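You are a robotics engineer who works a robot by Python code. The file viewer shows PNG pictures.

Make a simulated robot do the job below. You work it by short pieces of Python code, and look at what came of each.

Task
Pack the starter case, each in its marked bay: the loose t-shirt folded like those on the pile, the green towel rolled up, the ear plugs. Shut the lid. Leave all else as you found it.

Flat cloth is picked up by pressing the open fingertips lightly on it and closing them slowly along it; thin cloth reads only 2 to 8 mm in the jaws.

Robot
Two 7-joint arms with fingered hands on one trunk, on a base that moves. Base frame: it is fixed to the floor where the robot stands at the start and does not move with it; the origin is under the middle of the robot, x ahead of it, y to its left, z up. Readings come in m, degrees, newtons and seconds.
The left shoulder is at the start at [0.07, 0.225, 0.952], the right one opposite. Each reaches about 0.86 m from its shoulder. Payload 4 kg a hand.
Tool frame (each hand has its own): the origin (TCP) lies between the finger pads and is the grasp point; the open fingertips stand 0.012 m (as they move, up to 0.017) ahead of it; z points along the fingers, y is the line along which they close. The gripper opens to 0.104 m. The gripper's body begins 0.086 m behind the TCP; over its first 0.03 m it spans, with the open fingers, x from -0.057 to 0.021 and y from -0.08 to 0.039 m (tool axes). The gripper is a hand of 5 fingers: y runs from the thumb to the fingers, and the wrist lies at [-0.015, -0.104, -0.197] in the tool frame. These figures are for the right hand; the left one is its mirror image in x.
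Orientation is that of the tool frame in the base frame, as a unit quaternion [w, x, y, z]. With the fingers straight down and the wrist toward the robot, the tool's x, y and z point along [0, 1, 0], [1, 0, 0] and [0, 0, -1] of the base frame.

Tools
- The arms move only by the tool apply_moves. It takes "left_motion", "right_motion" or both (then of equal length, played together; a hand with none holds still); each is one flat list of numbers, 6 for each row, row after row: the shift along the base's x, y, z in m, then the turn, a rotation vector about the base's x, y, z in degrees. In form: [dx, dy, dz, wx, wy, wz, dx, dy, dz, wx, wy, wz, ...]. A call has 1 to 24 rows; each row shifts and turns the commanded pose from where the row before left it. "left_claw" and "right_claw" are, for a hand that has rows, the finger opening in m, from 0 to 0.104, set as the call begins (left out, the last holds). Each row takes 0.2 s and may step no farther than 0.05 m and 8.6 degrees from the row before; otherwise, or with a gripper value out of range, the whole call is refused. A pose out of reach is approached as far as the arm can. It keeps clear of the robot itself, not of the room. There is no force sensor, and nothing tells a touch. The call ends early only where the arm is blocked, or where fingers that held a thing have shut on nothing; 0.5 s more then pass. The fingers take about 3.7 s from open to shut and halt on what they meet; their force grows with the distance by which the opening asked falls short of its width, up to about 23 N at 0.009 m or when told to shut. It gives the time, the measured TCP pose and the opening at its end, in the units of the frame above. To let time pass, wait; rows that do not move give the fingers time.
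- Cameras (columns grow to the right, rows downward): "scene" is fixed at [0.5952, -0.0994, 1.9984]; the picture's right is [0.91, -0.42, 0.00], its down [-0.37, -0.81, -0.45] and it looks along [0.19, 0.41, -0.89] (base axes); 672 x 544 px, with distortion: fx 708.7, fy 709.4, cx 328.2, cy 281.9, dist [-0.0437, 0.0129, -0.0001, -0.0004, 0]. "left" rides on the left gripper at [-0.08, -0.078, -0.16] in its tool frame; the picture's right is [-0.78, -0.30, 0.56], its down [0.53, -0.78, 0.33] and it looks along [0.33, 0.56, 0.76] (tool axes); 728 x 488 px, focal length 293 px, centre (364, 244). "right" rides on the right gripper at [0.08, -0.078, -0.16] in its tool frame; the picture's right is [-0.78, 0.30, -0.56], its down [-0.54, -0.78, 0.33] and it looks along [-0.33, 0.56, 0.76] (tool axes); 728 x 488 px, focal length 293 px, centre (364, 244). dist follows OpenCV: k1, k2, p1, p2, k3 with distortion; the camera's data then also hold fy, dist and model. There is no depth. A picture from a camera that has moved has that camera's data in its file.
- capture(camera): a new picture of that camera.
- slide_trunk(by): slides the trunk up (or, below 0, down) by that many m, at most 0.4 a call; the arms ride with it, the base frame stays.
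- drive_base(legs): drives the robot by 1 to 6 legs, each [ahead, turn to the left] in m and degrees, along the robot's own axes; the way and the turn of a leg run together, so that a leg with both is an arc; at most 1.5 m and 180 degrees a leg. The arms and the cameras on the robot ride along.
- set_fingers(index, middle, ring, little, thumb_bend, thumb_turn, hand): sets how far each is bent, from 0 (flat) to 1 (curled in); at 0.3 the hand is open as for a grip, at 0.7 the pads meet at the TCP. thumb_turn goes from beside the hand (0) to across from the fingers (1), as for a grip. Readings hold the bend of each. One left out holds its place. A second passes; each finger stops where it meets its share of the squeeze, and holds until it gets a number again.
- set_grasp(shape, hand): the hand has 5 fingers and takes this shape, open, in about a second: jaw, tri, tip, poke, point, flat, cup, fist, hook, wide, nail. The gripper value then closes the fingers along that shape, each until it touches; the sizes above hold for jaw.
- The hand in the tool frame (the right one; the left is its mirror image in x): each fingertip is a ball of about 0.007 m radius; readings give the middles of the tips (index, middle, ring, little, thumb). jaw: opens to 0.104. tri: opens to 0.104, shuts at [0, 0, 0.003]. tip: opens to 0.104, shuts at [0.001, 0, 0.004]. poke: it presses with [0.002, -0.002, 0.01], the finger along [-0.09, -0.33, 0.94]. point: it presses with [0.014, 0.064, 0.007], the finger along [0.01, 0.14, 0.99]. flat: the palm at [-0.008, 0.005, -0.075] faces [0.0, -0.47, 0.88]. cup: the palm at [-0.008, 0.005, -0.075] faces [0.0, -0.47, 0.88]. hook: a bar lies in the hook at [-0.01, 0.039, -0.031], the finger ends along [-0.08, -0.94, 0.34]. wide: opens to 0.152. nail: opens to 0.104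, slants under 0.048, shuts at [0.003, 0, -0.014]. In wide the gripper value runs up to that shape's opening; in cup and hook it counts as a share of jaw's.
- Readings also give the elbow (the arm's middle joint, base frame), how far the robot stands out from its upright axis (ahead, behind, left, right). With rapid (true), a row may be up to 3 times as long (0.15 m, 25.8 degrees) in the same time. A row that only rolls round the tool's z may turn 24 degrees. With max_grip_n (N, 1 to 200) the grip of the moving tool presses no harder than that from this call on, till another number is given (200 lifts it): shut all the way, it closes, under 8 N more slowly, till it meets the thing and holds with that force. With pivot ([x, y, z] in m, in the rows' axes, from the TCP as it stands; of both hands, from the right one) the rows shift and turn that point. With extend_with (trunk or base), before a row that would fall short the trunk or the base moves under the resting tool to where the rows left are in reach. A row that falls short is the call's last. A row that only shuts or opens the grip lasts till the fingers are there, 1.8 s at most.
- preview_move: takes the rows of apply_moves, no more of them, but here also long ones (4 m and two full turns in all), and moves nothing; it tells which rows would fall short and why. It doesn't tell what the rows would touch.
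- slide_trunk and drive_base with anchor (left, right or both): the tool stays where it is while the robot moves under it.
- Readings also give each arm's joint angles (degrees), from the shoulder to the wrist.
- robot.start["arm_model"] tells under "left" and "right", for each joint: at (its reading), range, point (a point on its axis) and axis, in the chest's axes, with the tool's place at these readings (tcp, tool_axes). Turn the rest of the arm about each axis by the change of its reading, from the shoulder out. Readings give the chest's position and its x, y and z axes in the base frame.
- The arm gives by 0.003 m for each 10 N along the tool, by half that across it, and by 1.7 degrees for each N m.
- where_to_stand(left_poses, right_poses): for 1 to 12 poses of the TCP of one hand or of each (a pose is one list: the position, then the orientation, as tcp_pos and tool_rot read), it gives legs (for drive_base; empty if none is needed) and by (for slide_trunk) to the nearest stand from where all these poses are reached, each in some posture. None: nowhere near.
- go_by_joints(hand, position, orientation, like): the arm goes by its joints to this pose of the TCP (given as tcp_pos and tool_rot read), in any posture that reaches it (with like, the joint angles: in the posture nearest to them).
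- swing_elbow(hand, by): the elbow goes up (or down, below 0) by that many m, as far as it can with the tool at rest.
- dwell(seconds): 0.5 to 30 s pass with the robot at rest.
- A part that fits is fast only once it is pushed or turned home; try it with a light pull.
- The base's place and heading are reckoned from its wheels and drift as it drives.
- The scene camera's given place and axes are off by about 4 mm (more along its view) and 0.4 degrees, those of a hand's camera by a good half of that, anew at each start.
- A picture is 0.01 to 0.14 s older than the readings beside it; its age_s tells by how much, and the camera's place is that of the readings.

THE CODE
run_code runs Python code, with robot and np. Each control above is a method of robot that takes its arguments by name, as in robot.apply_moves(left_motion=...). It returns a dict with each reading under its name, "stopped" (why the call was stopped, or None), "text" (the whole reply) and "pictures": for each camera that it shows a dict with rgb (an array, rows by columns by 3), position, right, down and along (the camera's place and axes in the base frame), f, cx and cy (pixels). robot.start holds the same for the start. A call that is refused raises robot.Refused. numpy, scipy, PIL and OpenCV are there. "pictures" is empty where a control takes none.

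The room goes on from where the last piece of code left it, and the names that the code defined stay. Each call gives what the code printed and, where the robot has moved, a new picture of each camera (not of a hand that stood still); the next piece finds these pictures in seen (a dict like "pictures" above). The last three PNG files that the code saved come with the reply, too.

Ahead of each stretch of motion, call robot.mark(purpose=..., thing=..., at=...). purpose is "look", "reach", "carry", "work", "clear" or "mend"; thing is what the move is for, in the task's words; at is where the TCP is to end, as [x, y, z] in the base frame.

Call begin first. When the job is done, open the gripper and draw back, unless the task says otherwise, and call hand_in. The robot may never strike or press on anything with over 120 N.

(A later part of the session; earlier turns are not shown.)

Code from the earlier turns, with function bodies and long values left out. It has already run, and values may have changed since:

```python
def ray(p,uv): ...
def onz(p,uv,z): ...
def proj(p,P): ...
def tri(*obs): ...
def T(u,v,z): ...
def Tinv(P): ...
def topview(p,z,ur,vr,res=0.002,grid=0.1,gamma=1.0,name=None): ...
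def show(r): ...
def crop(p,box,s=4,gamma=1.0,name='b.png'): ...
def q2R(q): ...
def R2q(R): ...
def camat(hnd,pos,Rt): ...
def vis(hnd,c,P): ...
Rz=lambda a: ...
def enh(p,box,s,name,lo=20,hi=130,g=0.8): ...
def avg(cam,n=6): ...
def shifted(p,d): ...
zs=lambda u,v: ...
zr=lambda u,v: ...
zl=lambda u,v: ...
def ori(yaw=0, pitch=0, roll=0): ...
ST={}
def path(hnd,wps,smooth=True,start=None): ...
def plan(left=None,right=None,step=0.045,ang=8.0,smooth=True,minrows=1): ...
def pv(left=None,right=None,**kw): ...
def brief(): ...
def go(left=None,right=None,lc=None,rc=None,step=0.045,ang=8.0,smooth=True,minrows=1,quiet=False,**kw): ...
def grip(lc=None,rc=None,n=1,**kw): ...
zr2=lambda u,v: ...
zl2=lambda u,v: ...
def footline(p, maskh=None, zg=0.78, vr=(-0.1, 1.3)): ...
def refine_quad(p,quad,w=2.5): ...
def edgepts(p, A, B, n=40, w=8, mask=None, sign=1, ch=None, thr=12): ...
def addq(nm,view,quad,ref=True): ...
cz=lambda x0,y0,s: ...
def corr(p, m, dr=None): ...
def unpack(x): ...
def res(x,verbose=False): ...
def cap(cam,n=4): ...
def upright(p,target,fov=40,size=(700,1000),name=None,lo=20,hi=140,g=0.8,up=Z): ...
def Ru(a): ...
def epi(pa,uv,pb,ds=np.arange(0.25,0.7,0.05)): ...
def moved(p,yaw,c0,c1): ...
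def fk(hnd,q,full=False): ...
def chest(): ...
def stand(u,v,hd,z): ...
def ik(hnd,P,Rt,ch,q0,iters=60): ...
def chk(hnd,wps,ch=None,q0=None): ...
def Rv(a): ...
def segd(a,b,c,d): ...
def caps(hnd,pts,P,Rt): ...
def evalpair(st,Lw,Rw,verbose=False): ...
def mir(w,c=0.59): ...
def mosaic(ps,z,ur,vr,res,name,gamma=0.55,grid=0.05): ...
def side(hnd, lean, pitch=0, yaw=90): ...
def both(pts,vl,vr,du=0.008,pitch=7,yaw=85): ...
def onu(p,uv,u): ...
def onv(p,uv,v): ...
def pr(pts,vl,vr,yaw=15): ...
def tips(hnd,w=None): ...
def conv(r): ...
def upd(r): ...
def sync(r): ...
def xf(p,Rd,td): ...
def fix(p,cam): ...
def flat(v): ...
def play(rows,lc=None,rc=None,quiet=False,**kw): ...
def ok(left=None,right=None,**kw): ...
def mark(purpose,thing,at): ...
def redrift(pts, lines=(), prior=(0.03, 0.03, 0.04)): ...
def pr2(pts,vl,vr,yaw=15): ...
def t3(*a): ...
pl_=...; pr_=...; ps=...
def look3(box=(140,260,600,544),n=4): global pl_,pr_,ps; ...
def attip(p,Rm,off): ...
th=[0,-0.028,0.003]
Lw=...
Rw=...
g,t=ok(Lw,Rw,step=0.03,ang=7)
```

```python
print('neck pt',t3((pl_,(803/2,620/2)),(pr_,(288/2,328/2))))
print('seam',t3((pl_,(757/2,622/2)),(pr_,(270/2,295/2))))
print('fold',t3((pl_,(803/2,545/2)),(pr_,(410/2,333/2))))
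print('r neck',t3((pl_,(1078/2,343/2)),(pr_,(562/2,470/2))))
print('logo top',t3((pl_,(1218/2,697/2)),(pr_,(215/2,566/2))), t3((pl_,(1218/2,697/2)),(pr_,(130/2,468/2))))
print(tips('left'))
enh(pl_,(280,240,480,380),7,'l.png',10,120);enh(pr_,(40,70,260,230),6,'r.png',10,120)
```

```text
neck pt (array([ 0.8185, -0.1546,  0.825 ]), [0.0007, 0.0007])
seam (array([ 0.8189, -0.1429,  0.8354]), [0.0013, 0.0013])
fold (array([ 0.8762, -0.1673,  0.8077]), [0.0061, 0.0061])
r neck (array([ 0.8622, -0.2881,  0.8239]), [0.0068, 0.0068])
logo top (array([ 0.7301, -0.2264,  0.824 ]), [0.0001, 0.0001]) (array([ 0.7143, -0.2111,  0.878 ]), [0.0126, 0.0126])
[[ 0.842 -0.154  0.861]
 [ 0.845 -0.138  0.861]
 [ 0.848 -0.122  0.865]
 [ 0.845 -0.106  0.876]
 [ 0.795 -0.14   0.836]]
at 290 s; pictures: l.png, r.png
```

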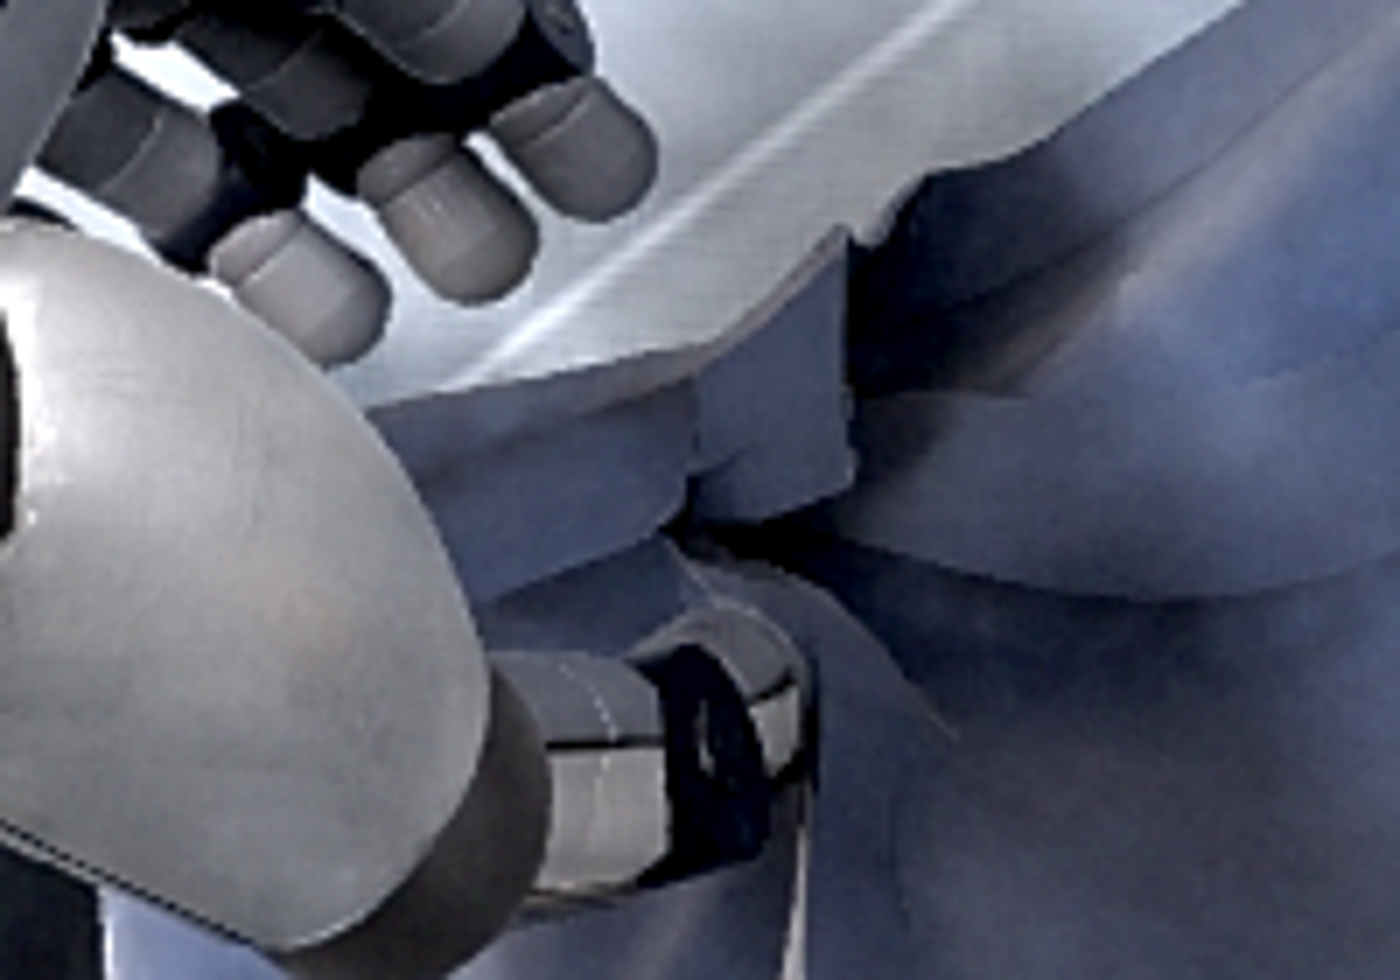

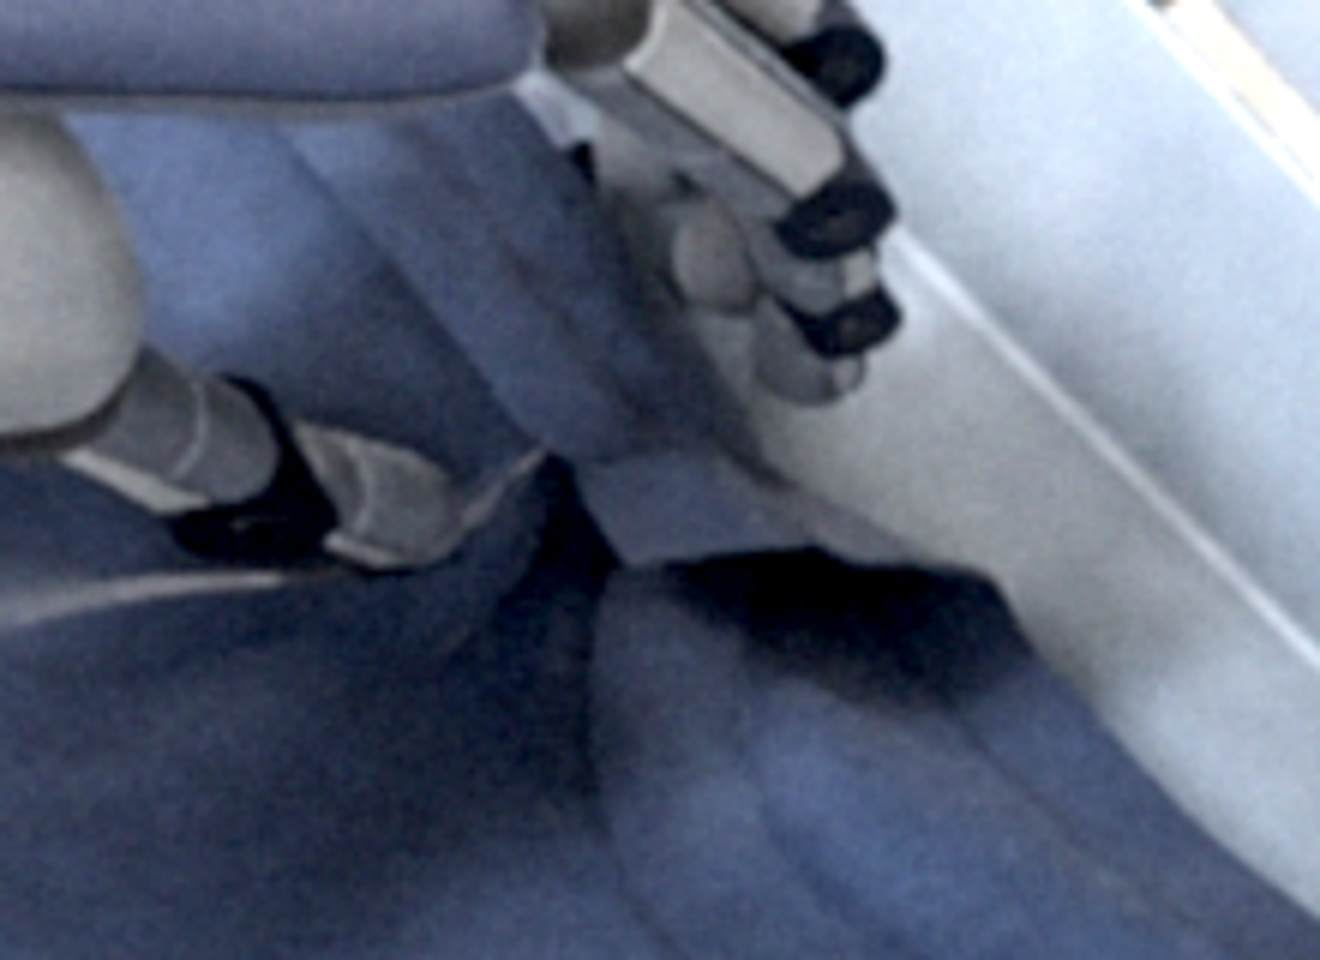

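```python
Lw=[attip((0.806,-0.145,0.829),ori(-8,25,0),th),attip((0.818,-0.146,0.825),ori(-6,23,0),th),attip((0.832,-0.146,0.825),ori(-5,22,0),th)]
for w in Lw: print(np.round(w[0],3),tips('left',w)[[0,3,4]].tolist())
g,t=ok(Lw,None,step=0.012);print(t)
if g:
    go(Lw,None,step=0.012)
    pl_=cap('left',4);pr_=cap('right',4)
    enh(pl_,(280,220,480,380),6,'l.png',10,120);enh(pr_,(40,50,280,230),5,'r.png',10,120)
```

```text
[ 0.83  -0.148  0.844] [[0.855, -0.158, 0.852], [0.856, -0.109, 0.866], [0.806, -0.145, 0.829]]
[ 0.842 -0.149  0.839] [[0.868, -0.157, 0.846], [0.868, -0.109, 0.861], [0.818, -0.146, 0.825]]
[ 0.857 -0.148  0.838] [[0.883, -0.156, 0.845], [0.882, -0.108, 0.86], [0.832, -0.146, 0.825]]
ok 4
left [ 0.8566 -0.1487  0.8375] err [-0.0001 -0.0005 -0.0008] 0.3 open 0.0407 q [62.1, 20.2, -70.1, 78.3, 12.5, -57.9, 62.9] elbow [0.49 0.12 0.97]
right [ 0.7895 -0.3553  0.9497] err [-0.0005 -0.0003 -0.0003] 0.3 open 0.0414 q [75.3, 36.6, -64.1, 89.6, 55.5, -70.5, 32.3] elbow [ 0.46 -0.6   1.05]
t 293.7 chest [ 0.1307 -0.1887  1.1149] stopped None
at 294 s; pictures: scene, left, l.png, r.png
```

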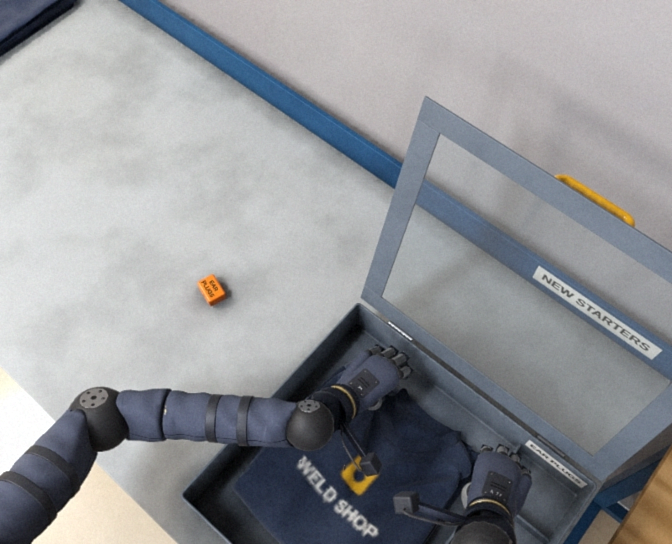

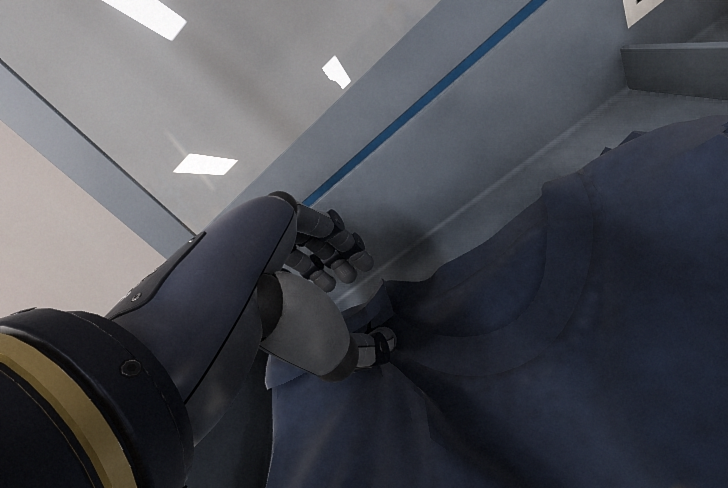

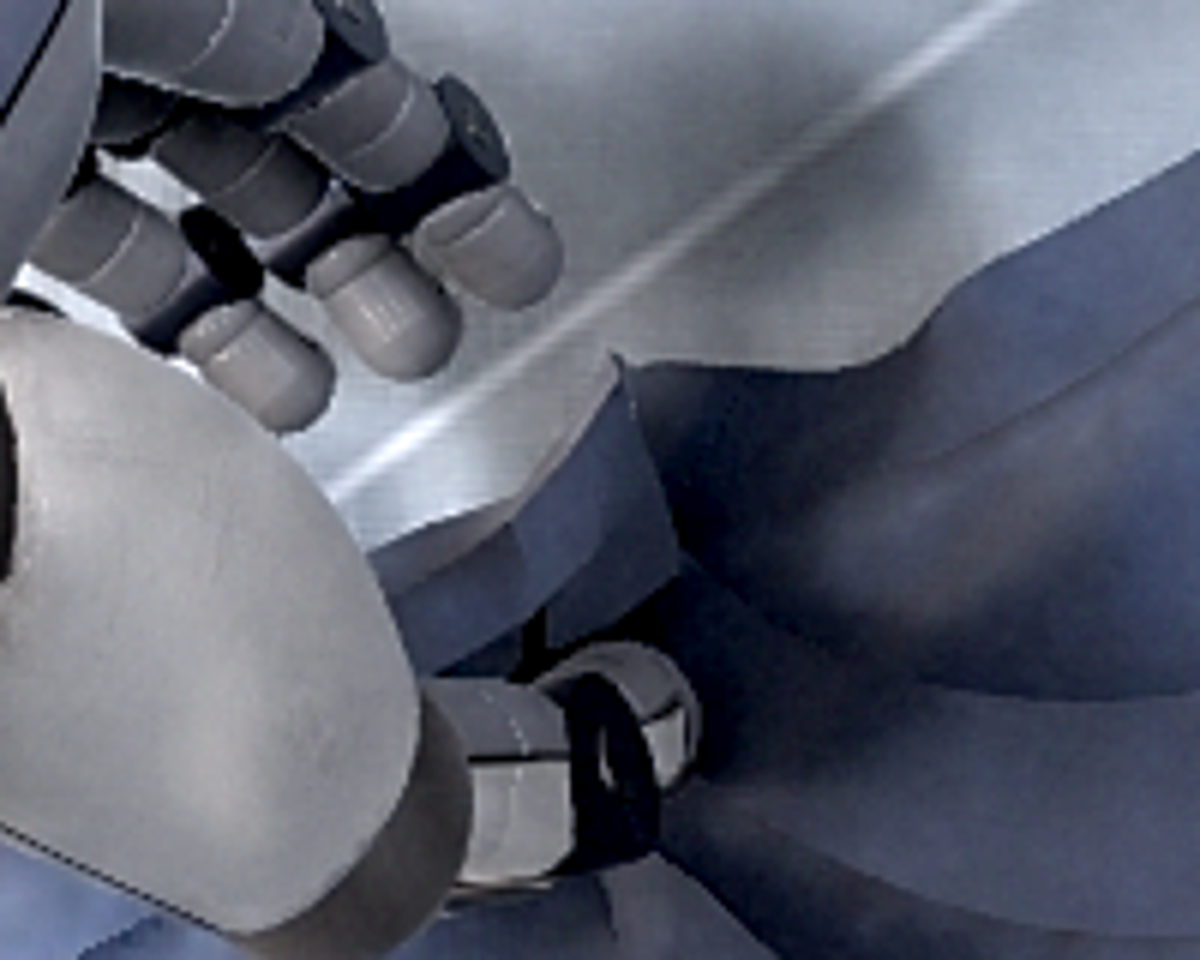

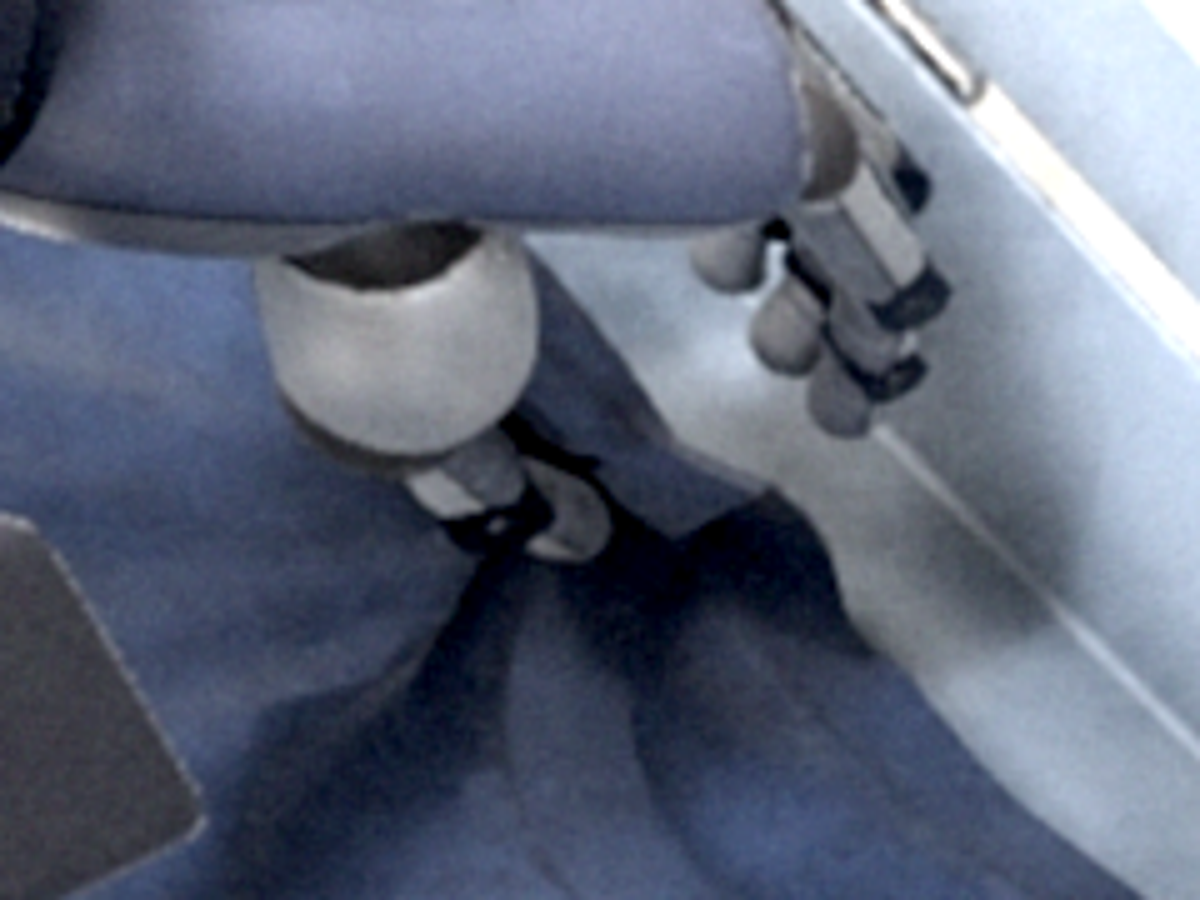

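```python
Lw=[((0.862,-0.148,0.838),ori(-5,22,0)),((0.868,-0.147,0.845),ori(-5,22,0)),((0.877,-0.146,0.847),ori(-5,22,0))]
g,t=ok(Lw,None,step=0.005);print(t)
if g:
    go(Lw,None,lc=0.008,step=0.005,minrows=6)
    pl_=cap('left',4);pr_=cap('right',4);ps=cap('scene',6)
    enh(pl_,(280,220,480,380),6,'l.png',10,120);enh(pr_,(40,50,280,230),5,'r.png',10,120);enh(ps,(140,260,600,544),3,'s.png',15,170)
    print(tips('left'))
```

```text
ok 5
left [ 0.8768 -0.1467  0.8462] err [-0.0002 -0.0007 -0.0008] 0.3 open 0.0062 q [63.9, 18.6, -69.3, 73.2, 14.6, -55.3, 60.3] elbow [0.5  0.11 0.98]
right [ 0.7894 -0.3552  0.9497] err [-0.0006 -0.0002 -0.0003] 0.3 open 0.0414 q [75.3, 36.6, -64.1, 89.6, 55.5, -70.5, 32.3] elbow [ 0.46 -0.6   1.05]
t 295.6 chest [ 0.1306 -0.1887  1.1149] stopped None
[[ 0.886 -0.153  0.847]
 [ 0.886 -0.137  0.847]
 [ 0.885 -0.119  0.848]
 [ 0.882 -0.105  0.861]
 [ 0.871 -0.148  0.842]]
at 296 s; pictures: scene, left, l.png, r.png, s.png
```

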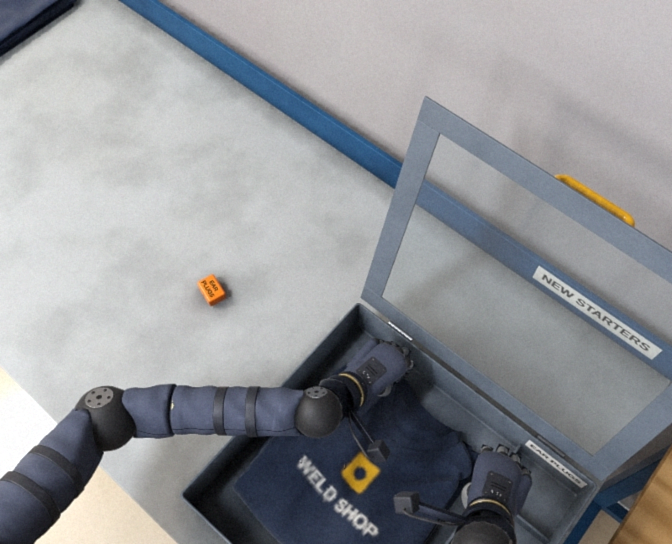

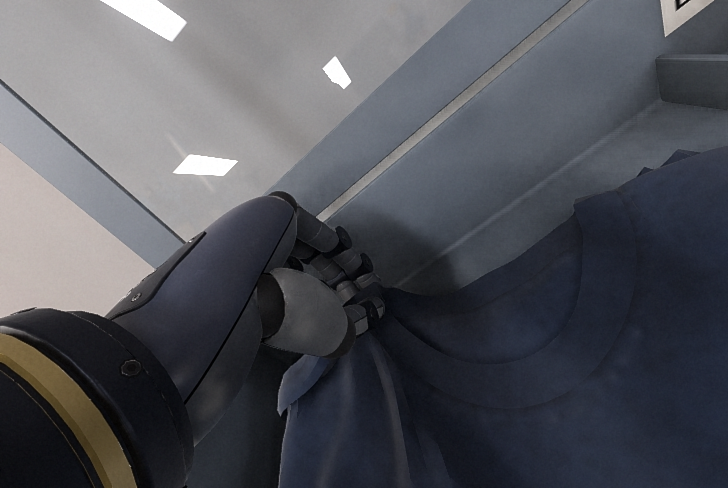

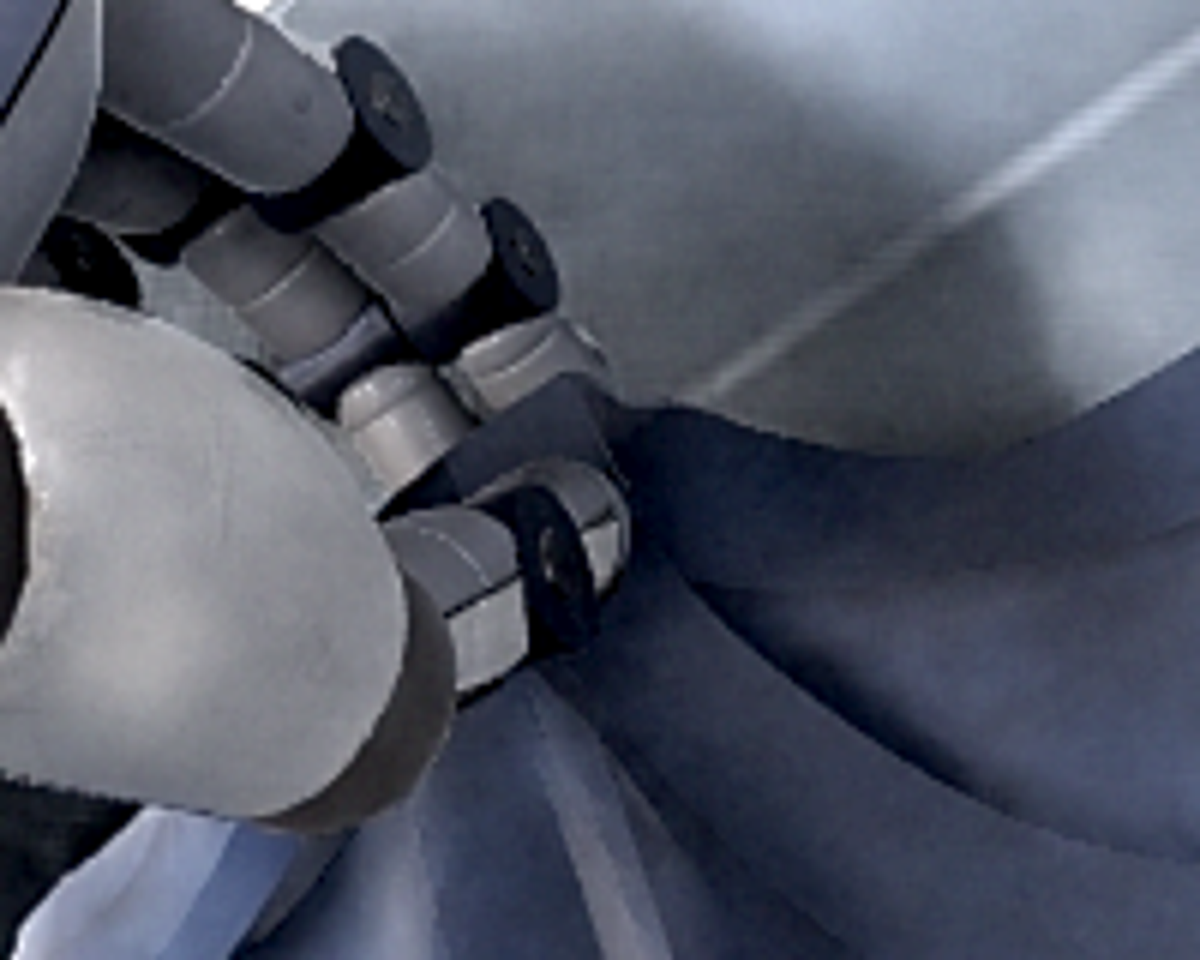

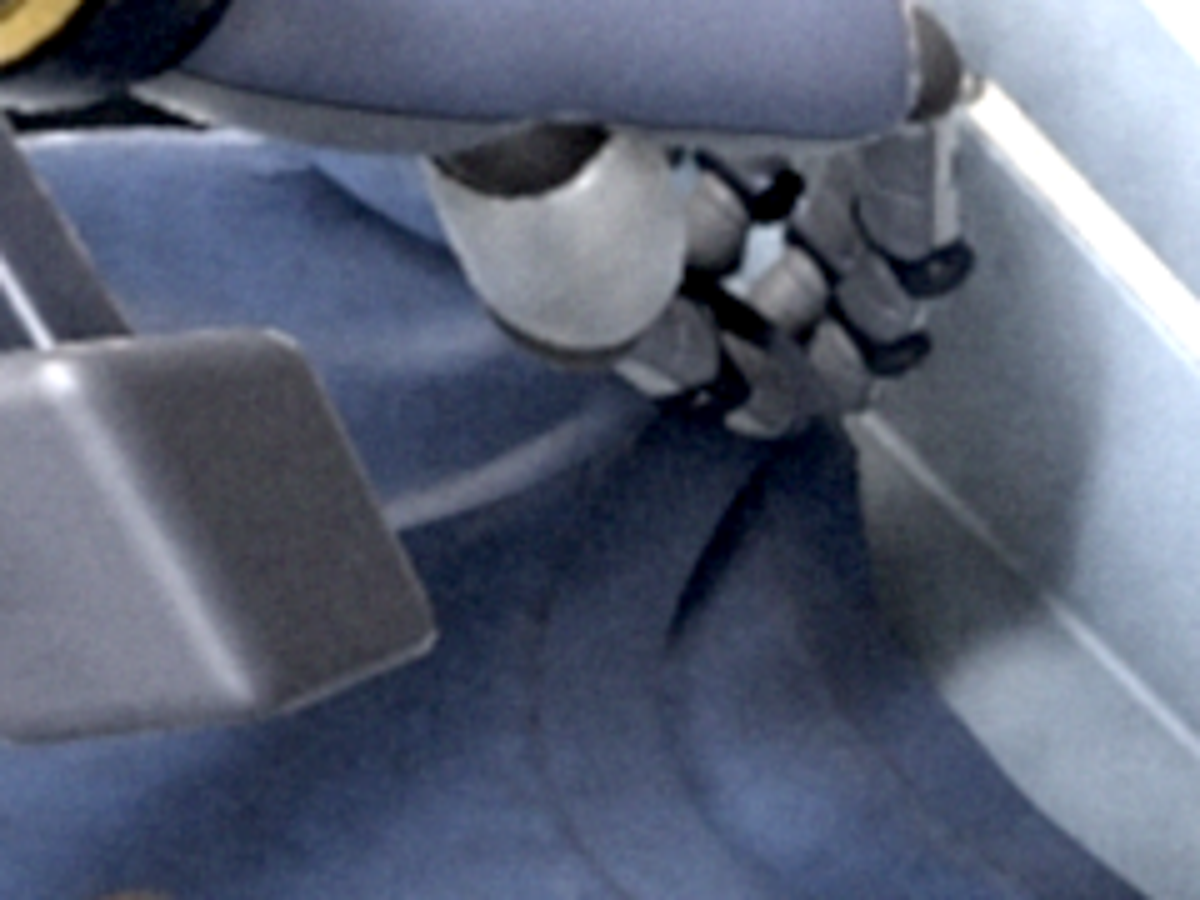

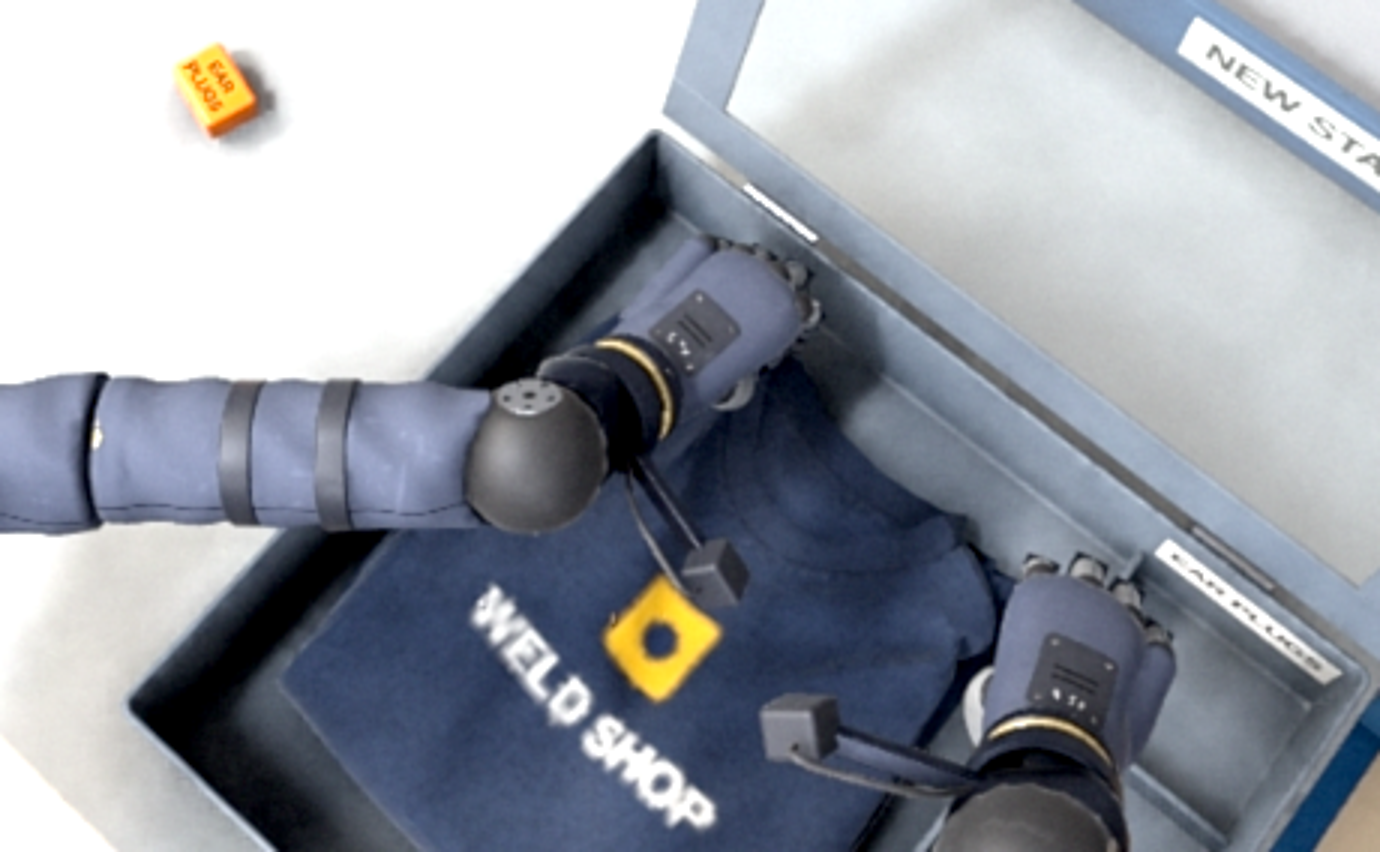

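```python
print('PIP',t3((pl_,(344,237)),(pr_,(227,103.6))))
print('DIP',t3((pl_,(366.5,261)),(pr_,(220,120))))
print('flap end',t3((pl_,(280,413)),(pr_,(100,84))))
vc=upright(pl_,T(0.84,-0.11,0.83),45,(1200,800),'l.png',10,110)
vc2=upright(pr_,T(0.84,-0.11,0.83),35,(1200,800),'r.png',10,110)
for z in (0.82,0.83,0.84,0.85): print(Tinv(onz(pl_,(280,413),z)).round(3),Tinv(onz(pl_,(330,368),z)).round(3))
```

```text
PIP (array([ 0.8893, -0.1628,  0.8849]), [0.0008, 0.0008])
DIP (array([ 0.8913, -0.1602,  0.8591]), [0.0007, 0.0007])
flap end (array([ 0.8052, -0.1202,  0.8861]), [0.0045, 0.0045])
[ 0.856 -0.037  0.82 ] [ 0.866 -0.088  0.82 ]
[ 0.848 -0.049  0.83 ] [ 0.857 -0.097  0.83 ]
[ 0.84  -0.061  0.84 ] [ 0.848 -0.106  0.84 ]
[ 0.831 -0.074  0.85 ] [ 0.839 -0.115  0.85 ]
at 296 s; pictures: l.png, r.png
```

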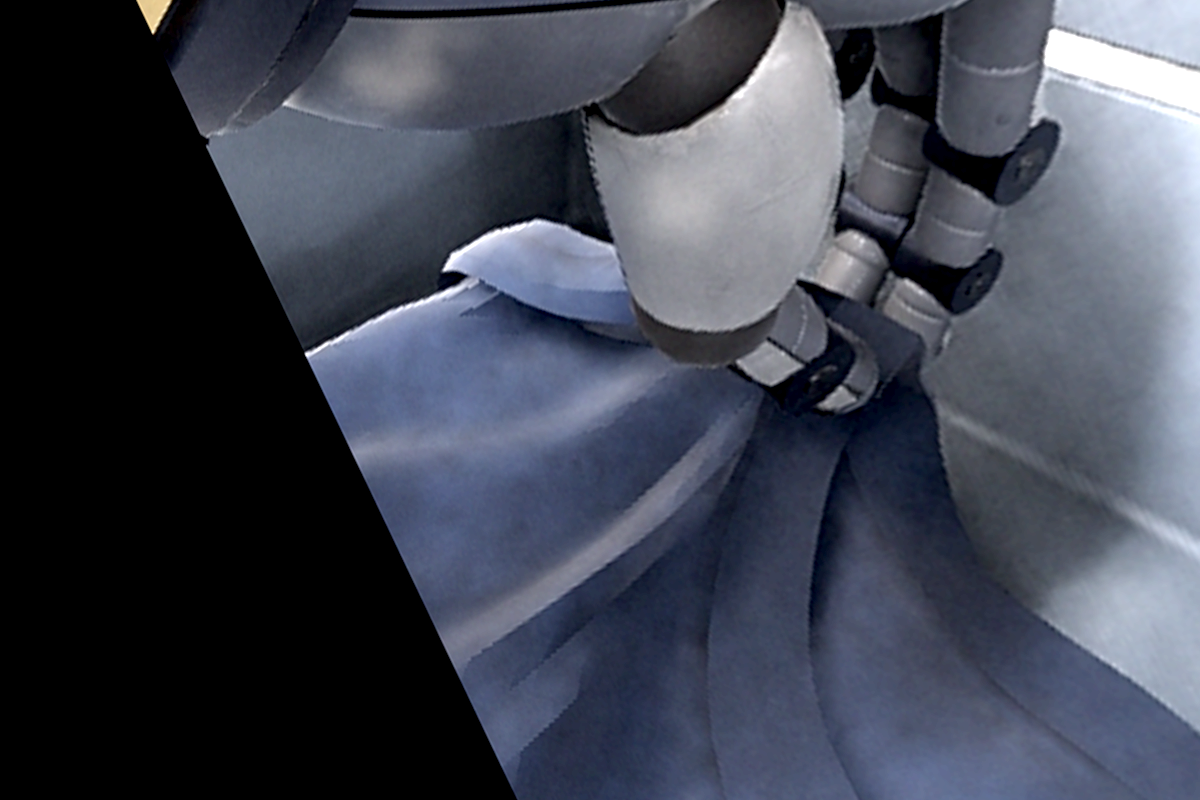

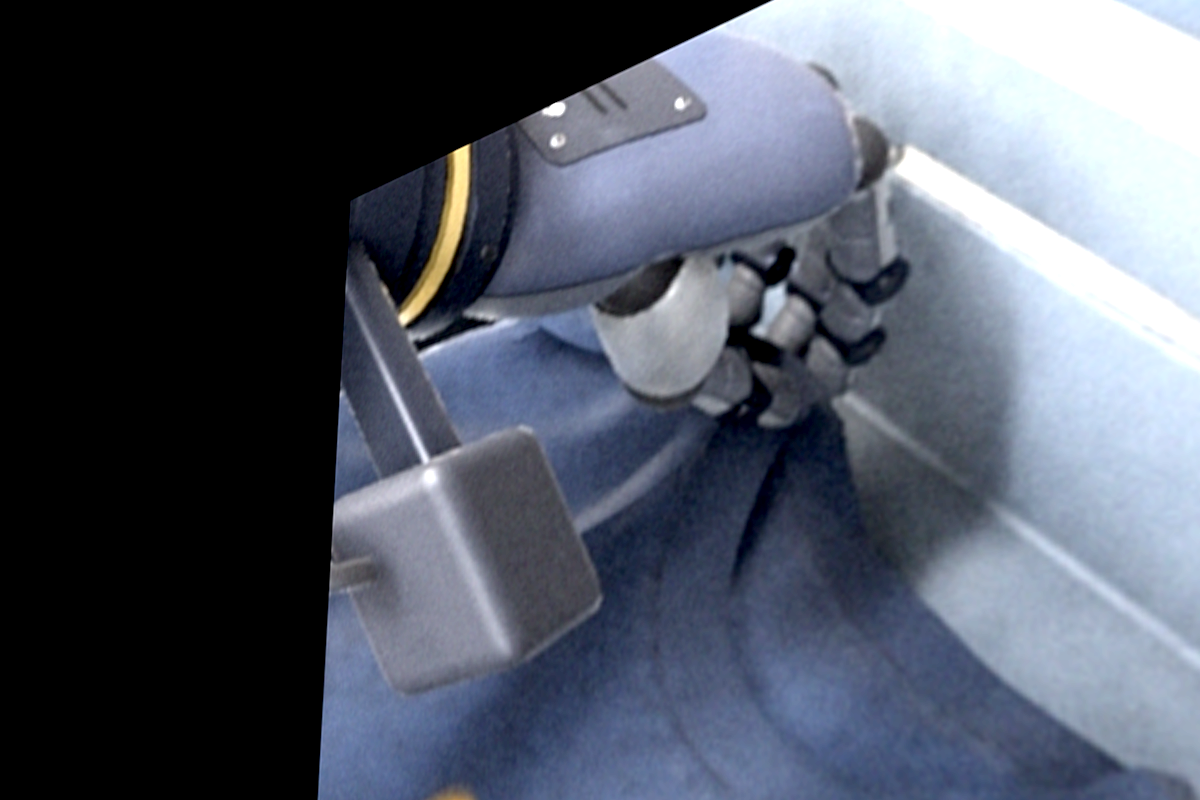

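```python
Lw=[((0.879,-0.142,0.843),ori(-3,25,0)),((0.879,-0.118,0.842),ori(-2,28,0)),((0.878,-0.091,0.839),ori(-2,28,0))]
g,t=ok(Lw,None,step=0.009);print(t)
if g:
    go(Lw,None,lc=0.018,step=0.009,minrows=6)
    pl_=cap('left',4);pr_=cap('right',4);ps=cap('scene',6)
    vc=upright(pl_,T(0.85,-0.11,0.83),55,(1200,800),'l.png',10,110)
    vc2=upright(pr_,T(0.84,-0.11,0.83),35,(1200,800),'r.png',10,110);enh(ps,(140,260,600,544),3,'s.png',15,170)
    print(tips('left'))
```

```text
ok 7
left [ 0.8773 -0.091   0.8391] err [-0.0007 -0.      0.0001] 0.4 open 0.0186 q [60.2, 26.0, -69.1, 78.9, 6.1, -52.6, 67.4] elbow [0.48 0.15 0.97]
right [ 0.7892 -0.3551  0.9498] err [-0.0008 -0.0001 -0.0002] 0.3 open 0.0414 q [75.3, 36.6, -64.1, 89.6, 55.5, -70.6, 32.3] elbow [ 0.46 -0.6   1.05]
t 297.4 chest [ 0.1305 -0.1885  1.1142] stopped None
[[ 0.893 -0.098  0.842]
 [ 0.893 -0.081  0.843]
 [ 0.894 -0.064  0.846]
 [ 0.891 -0.048  0.859]
 [ 0.863 -0.09   0.829]]
at 300 s; pictures: scene, left, l.png, r.png, s.png
```

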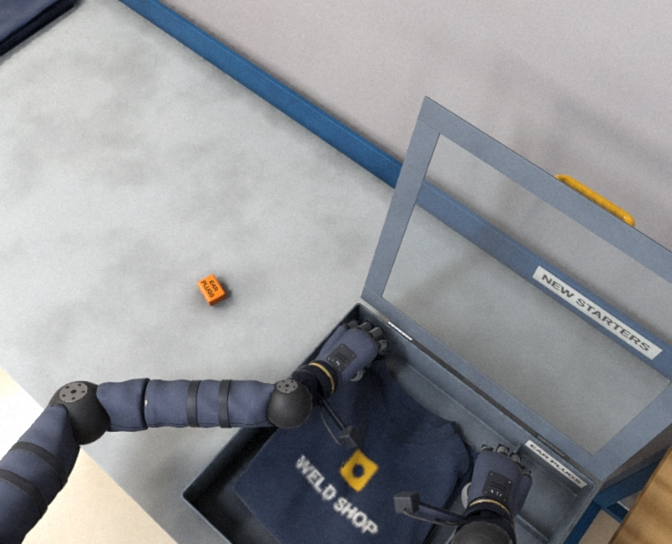

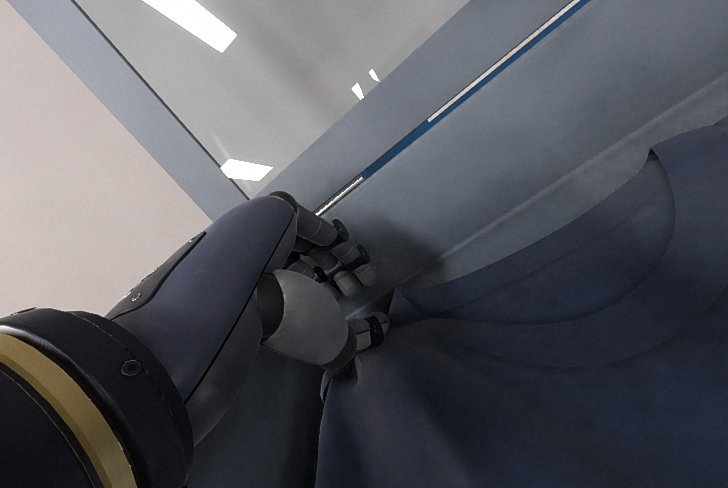

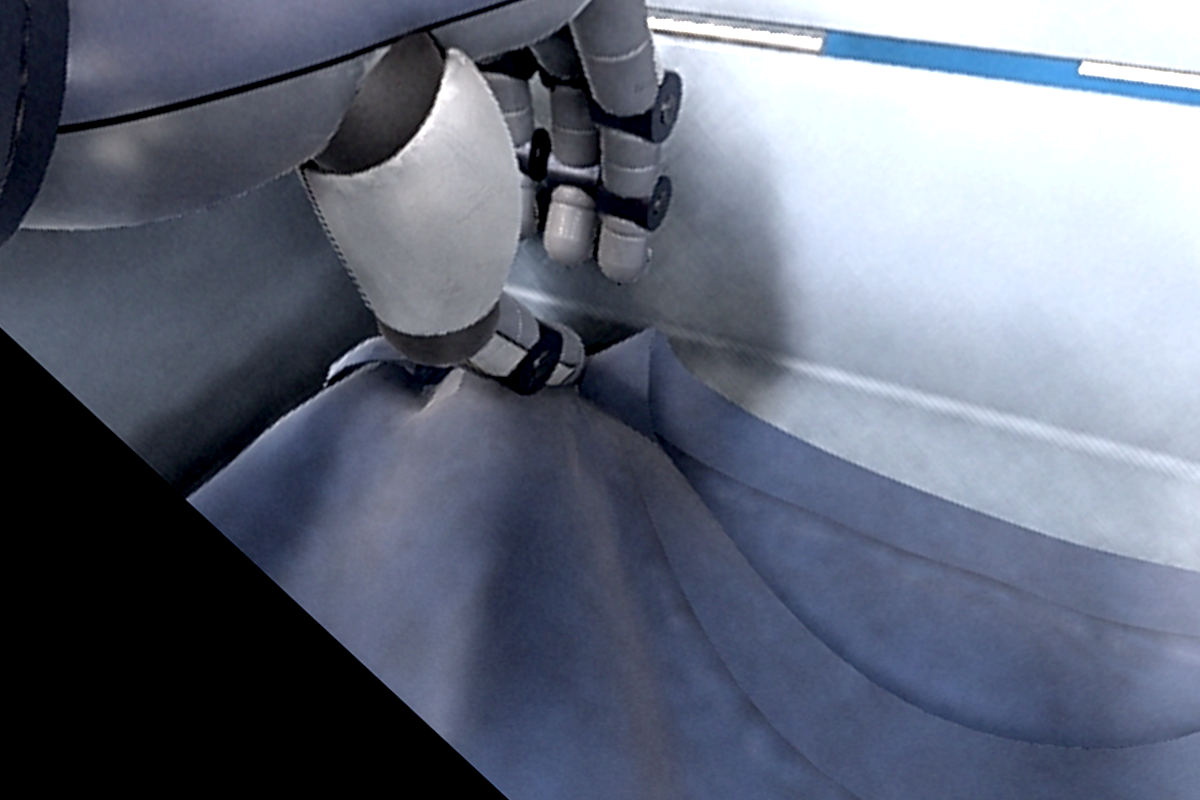

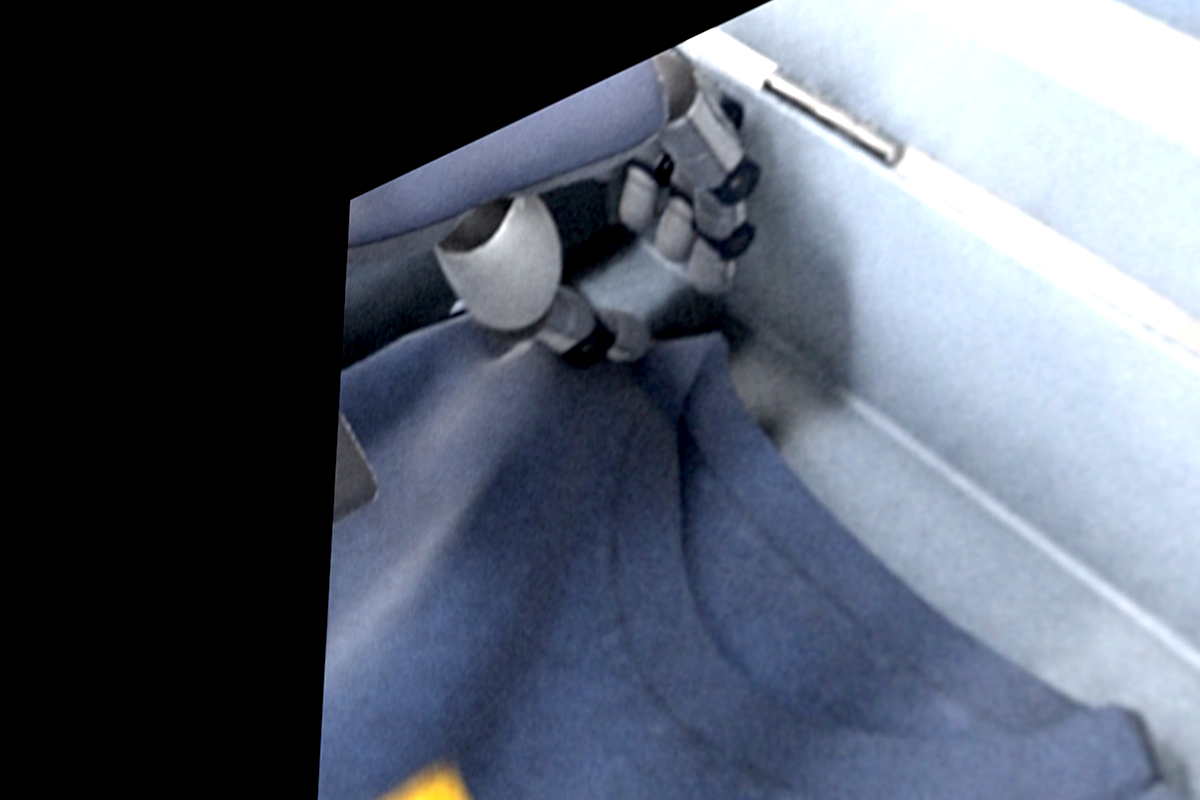

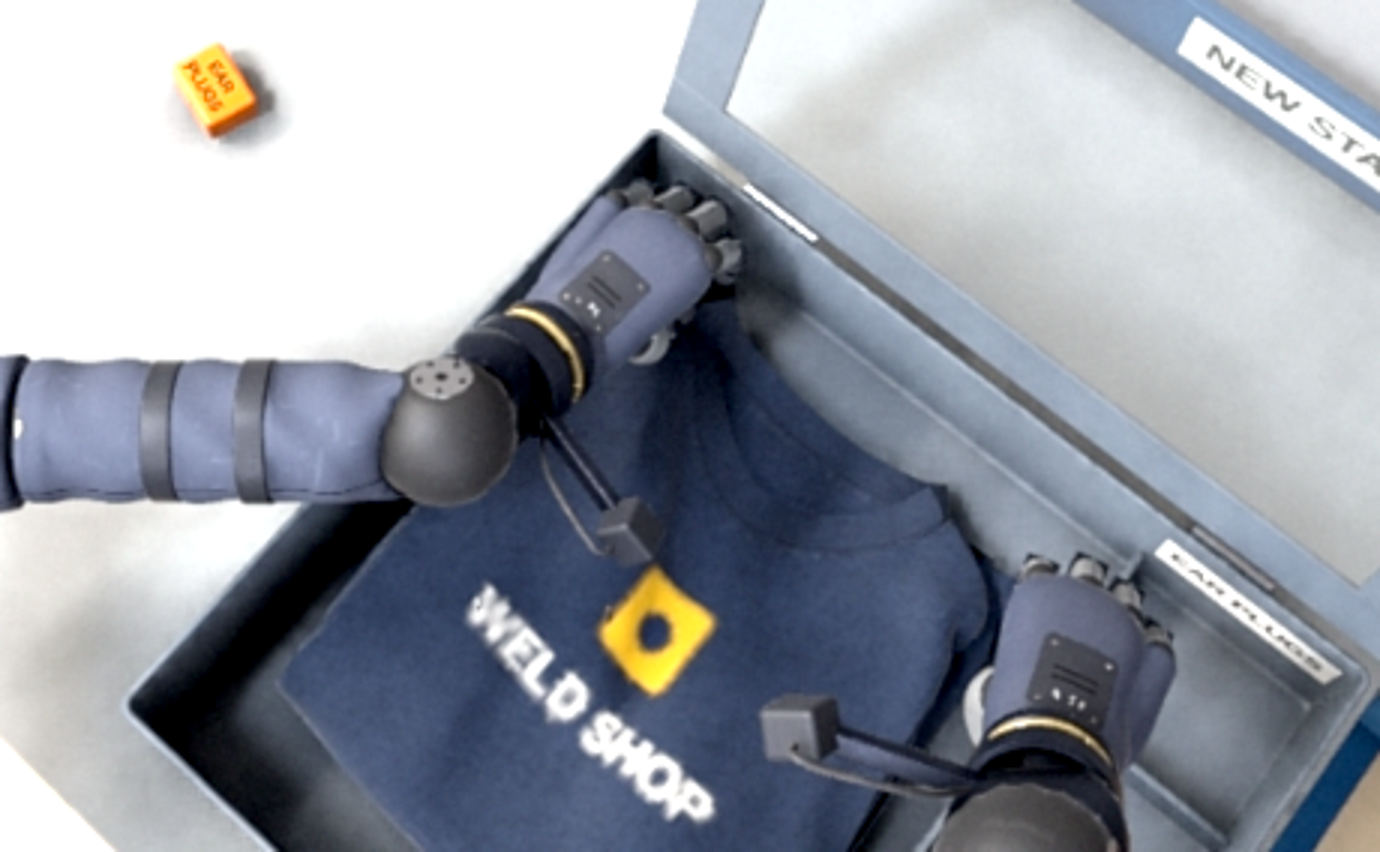

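```python
mark('clear','t-shirt',(0.72,0.0,1.05))
Lw=[((0.878,-0.106,0.843),ori(-2,28,0)),((0.874,-0.112,0.875),ori(-2,26,0)),((0.83,-0.08,0.96),ori(-5,15,0)),((0.74,0.0,1.04),ori(-10,5,0))]
g,t=ok(Lw,None,step=0.035);print(t)
if g:
    go(Lw,None,step=0.035)
    pl_=cap('left',4);pr_=cap('right',4);ps=cap('scene',8)
    a=topview(ps,0.82,(0.47,0.95),(-0.52,0.0),0.0007,0.05,0.6)
    b=topview(pl_,0.82,(0.47,0.95),(-0.52,0.0),0.0007,0.05,0.6)
    a.save('s.png');b.save('l.png')
    vc2=upright(pr_,T(0.8,-0.15,0.83),55,(1200,800),'r.png',10,130)
```

```text
ok 9
left [ 0.7402 -0.0007  1.0397] err [ 0.0002 -0.0007 -0.0003] 0.3 open 0.0184 q [80.8, 46.1, -57.0, 102.9, 60.0, -85.7, 40.4] elbow [0.45 0.25 1.09]
right [ 0.7896 -0.3555  0.9497] err [-0.0004 -0.0005 -0.0003] 0.2 open 0.0414 q [75.4, 36.6, -64.1, 89.6, 55.5, -70.6, 32.3] elbow [ 0.46 -0.6   1.05]
t 302.5 chest [ 0.1309 -0.1889  1.1139] stopped None
at 302 s; pictures: scene, left, s.png, l.png, r.png
```

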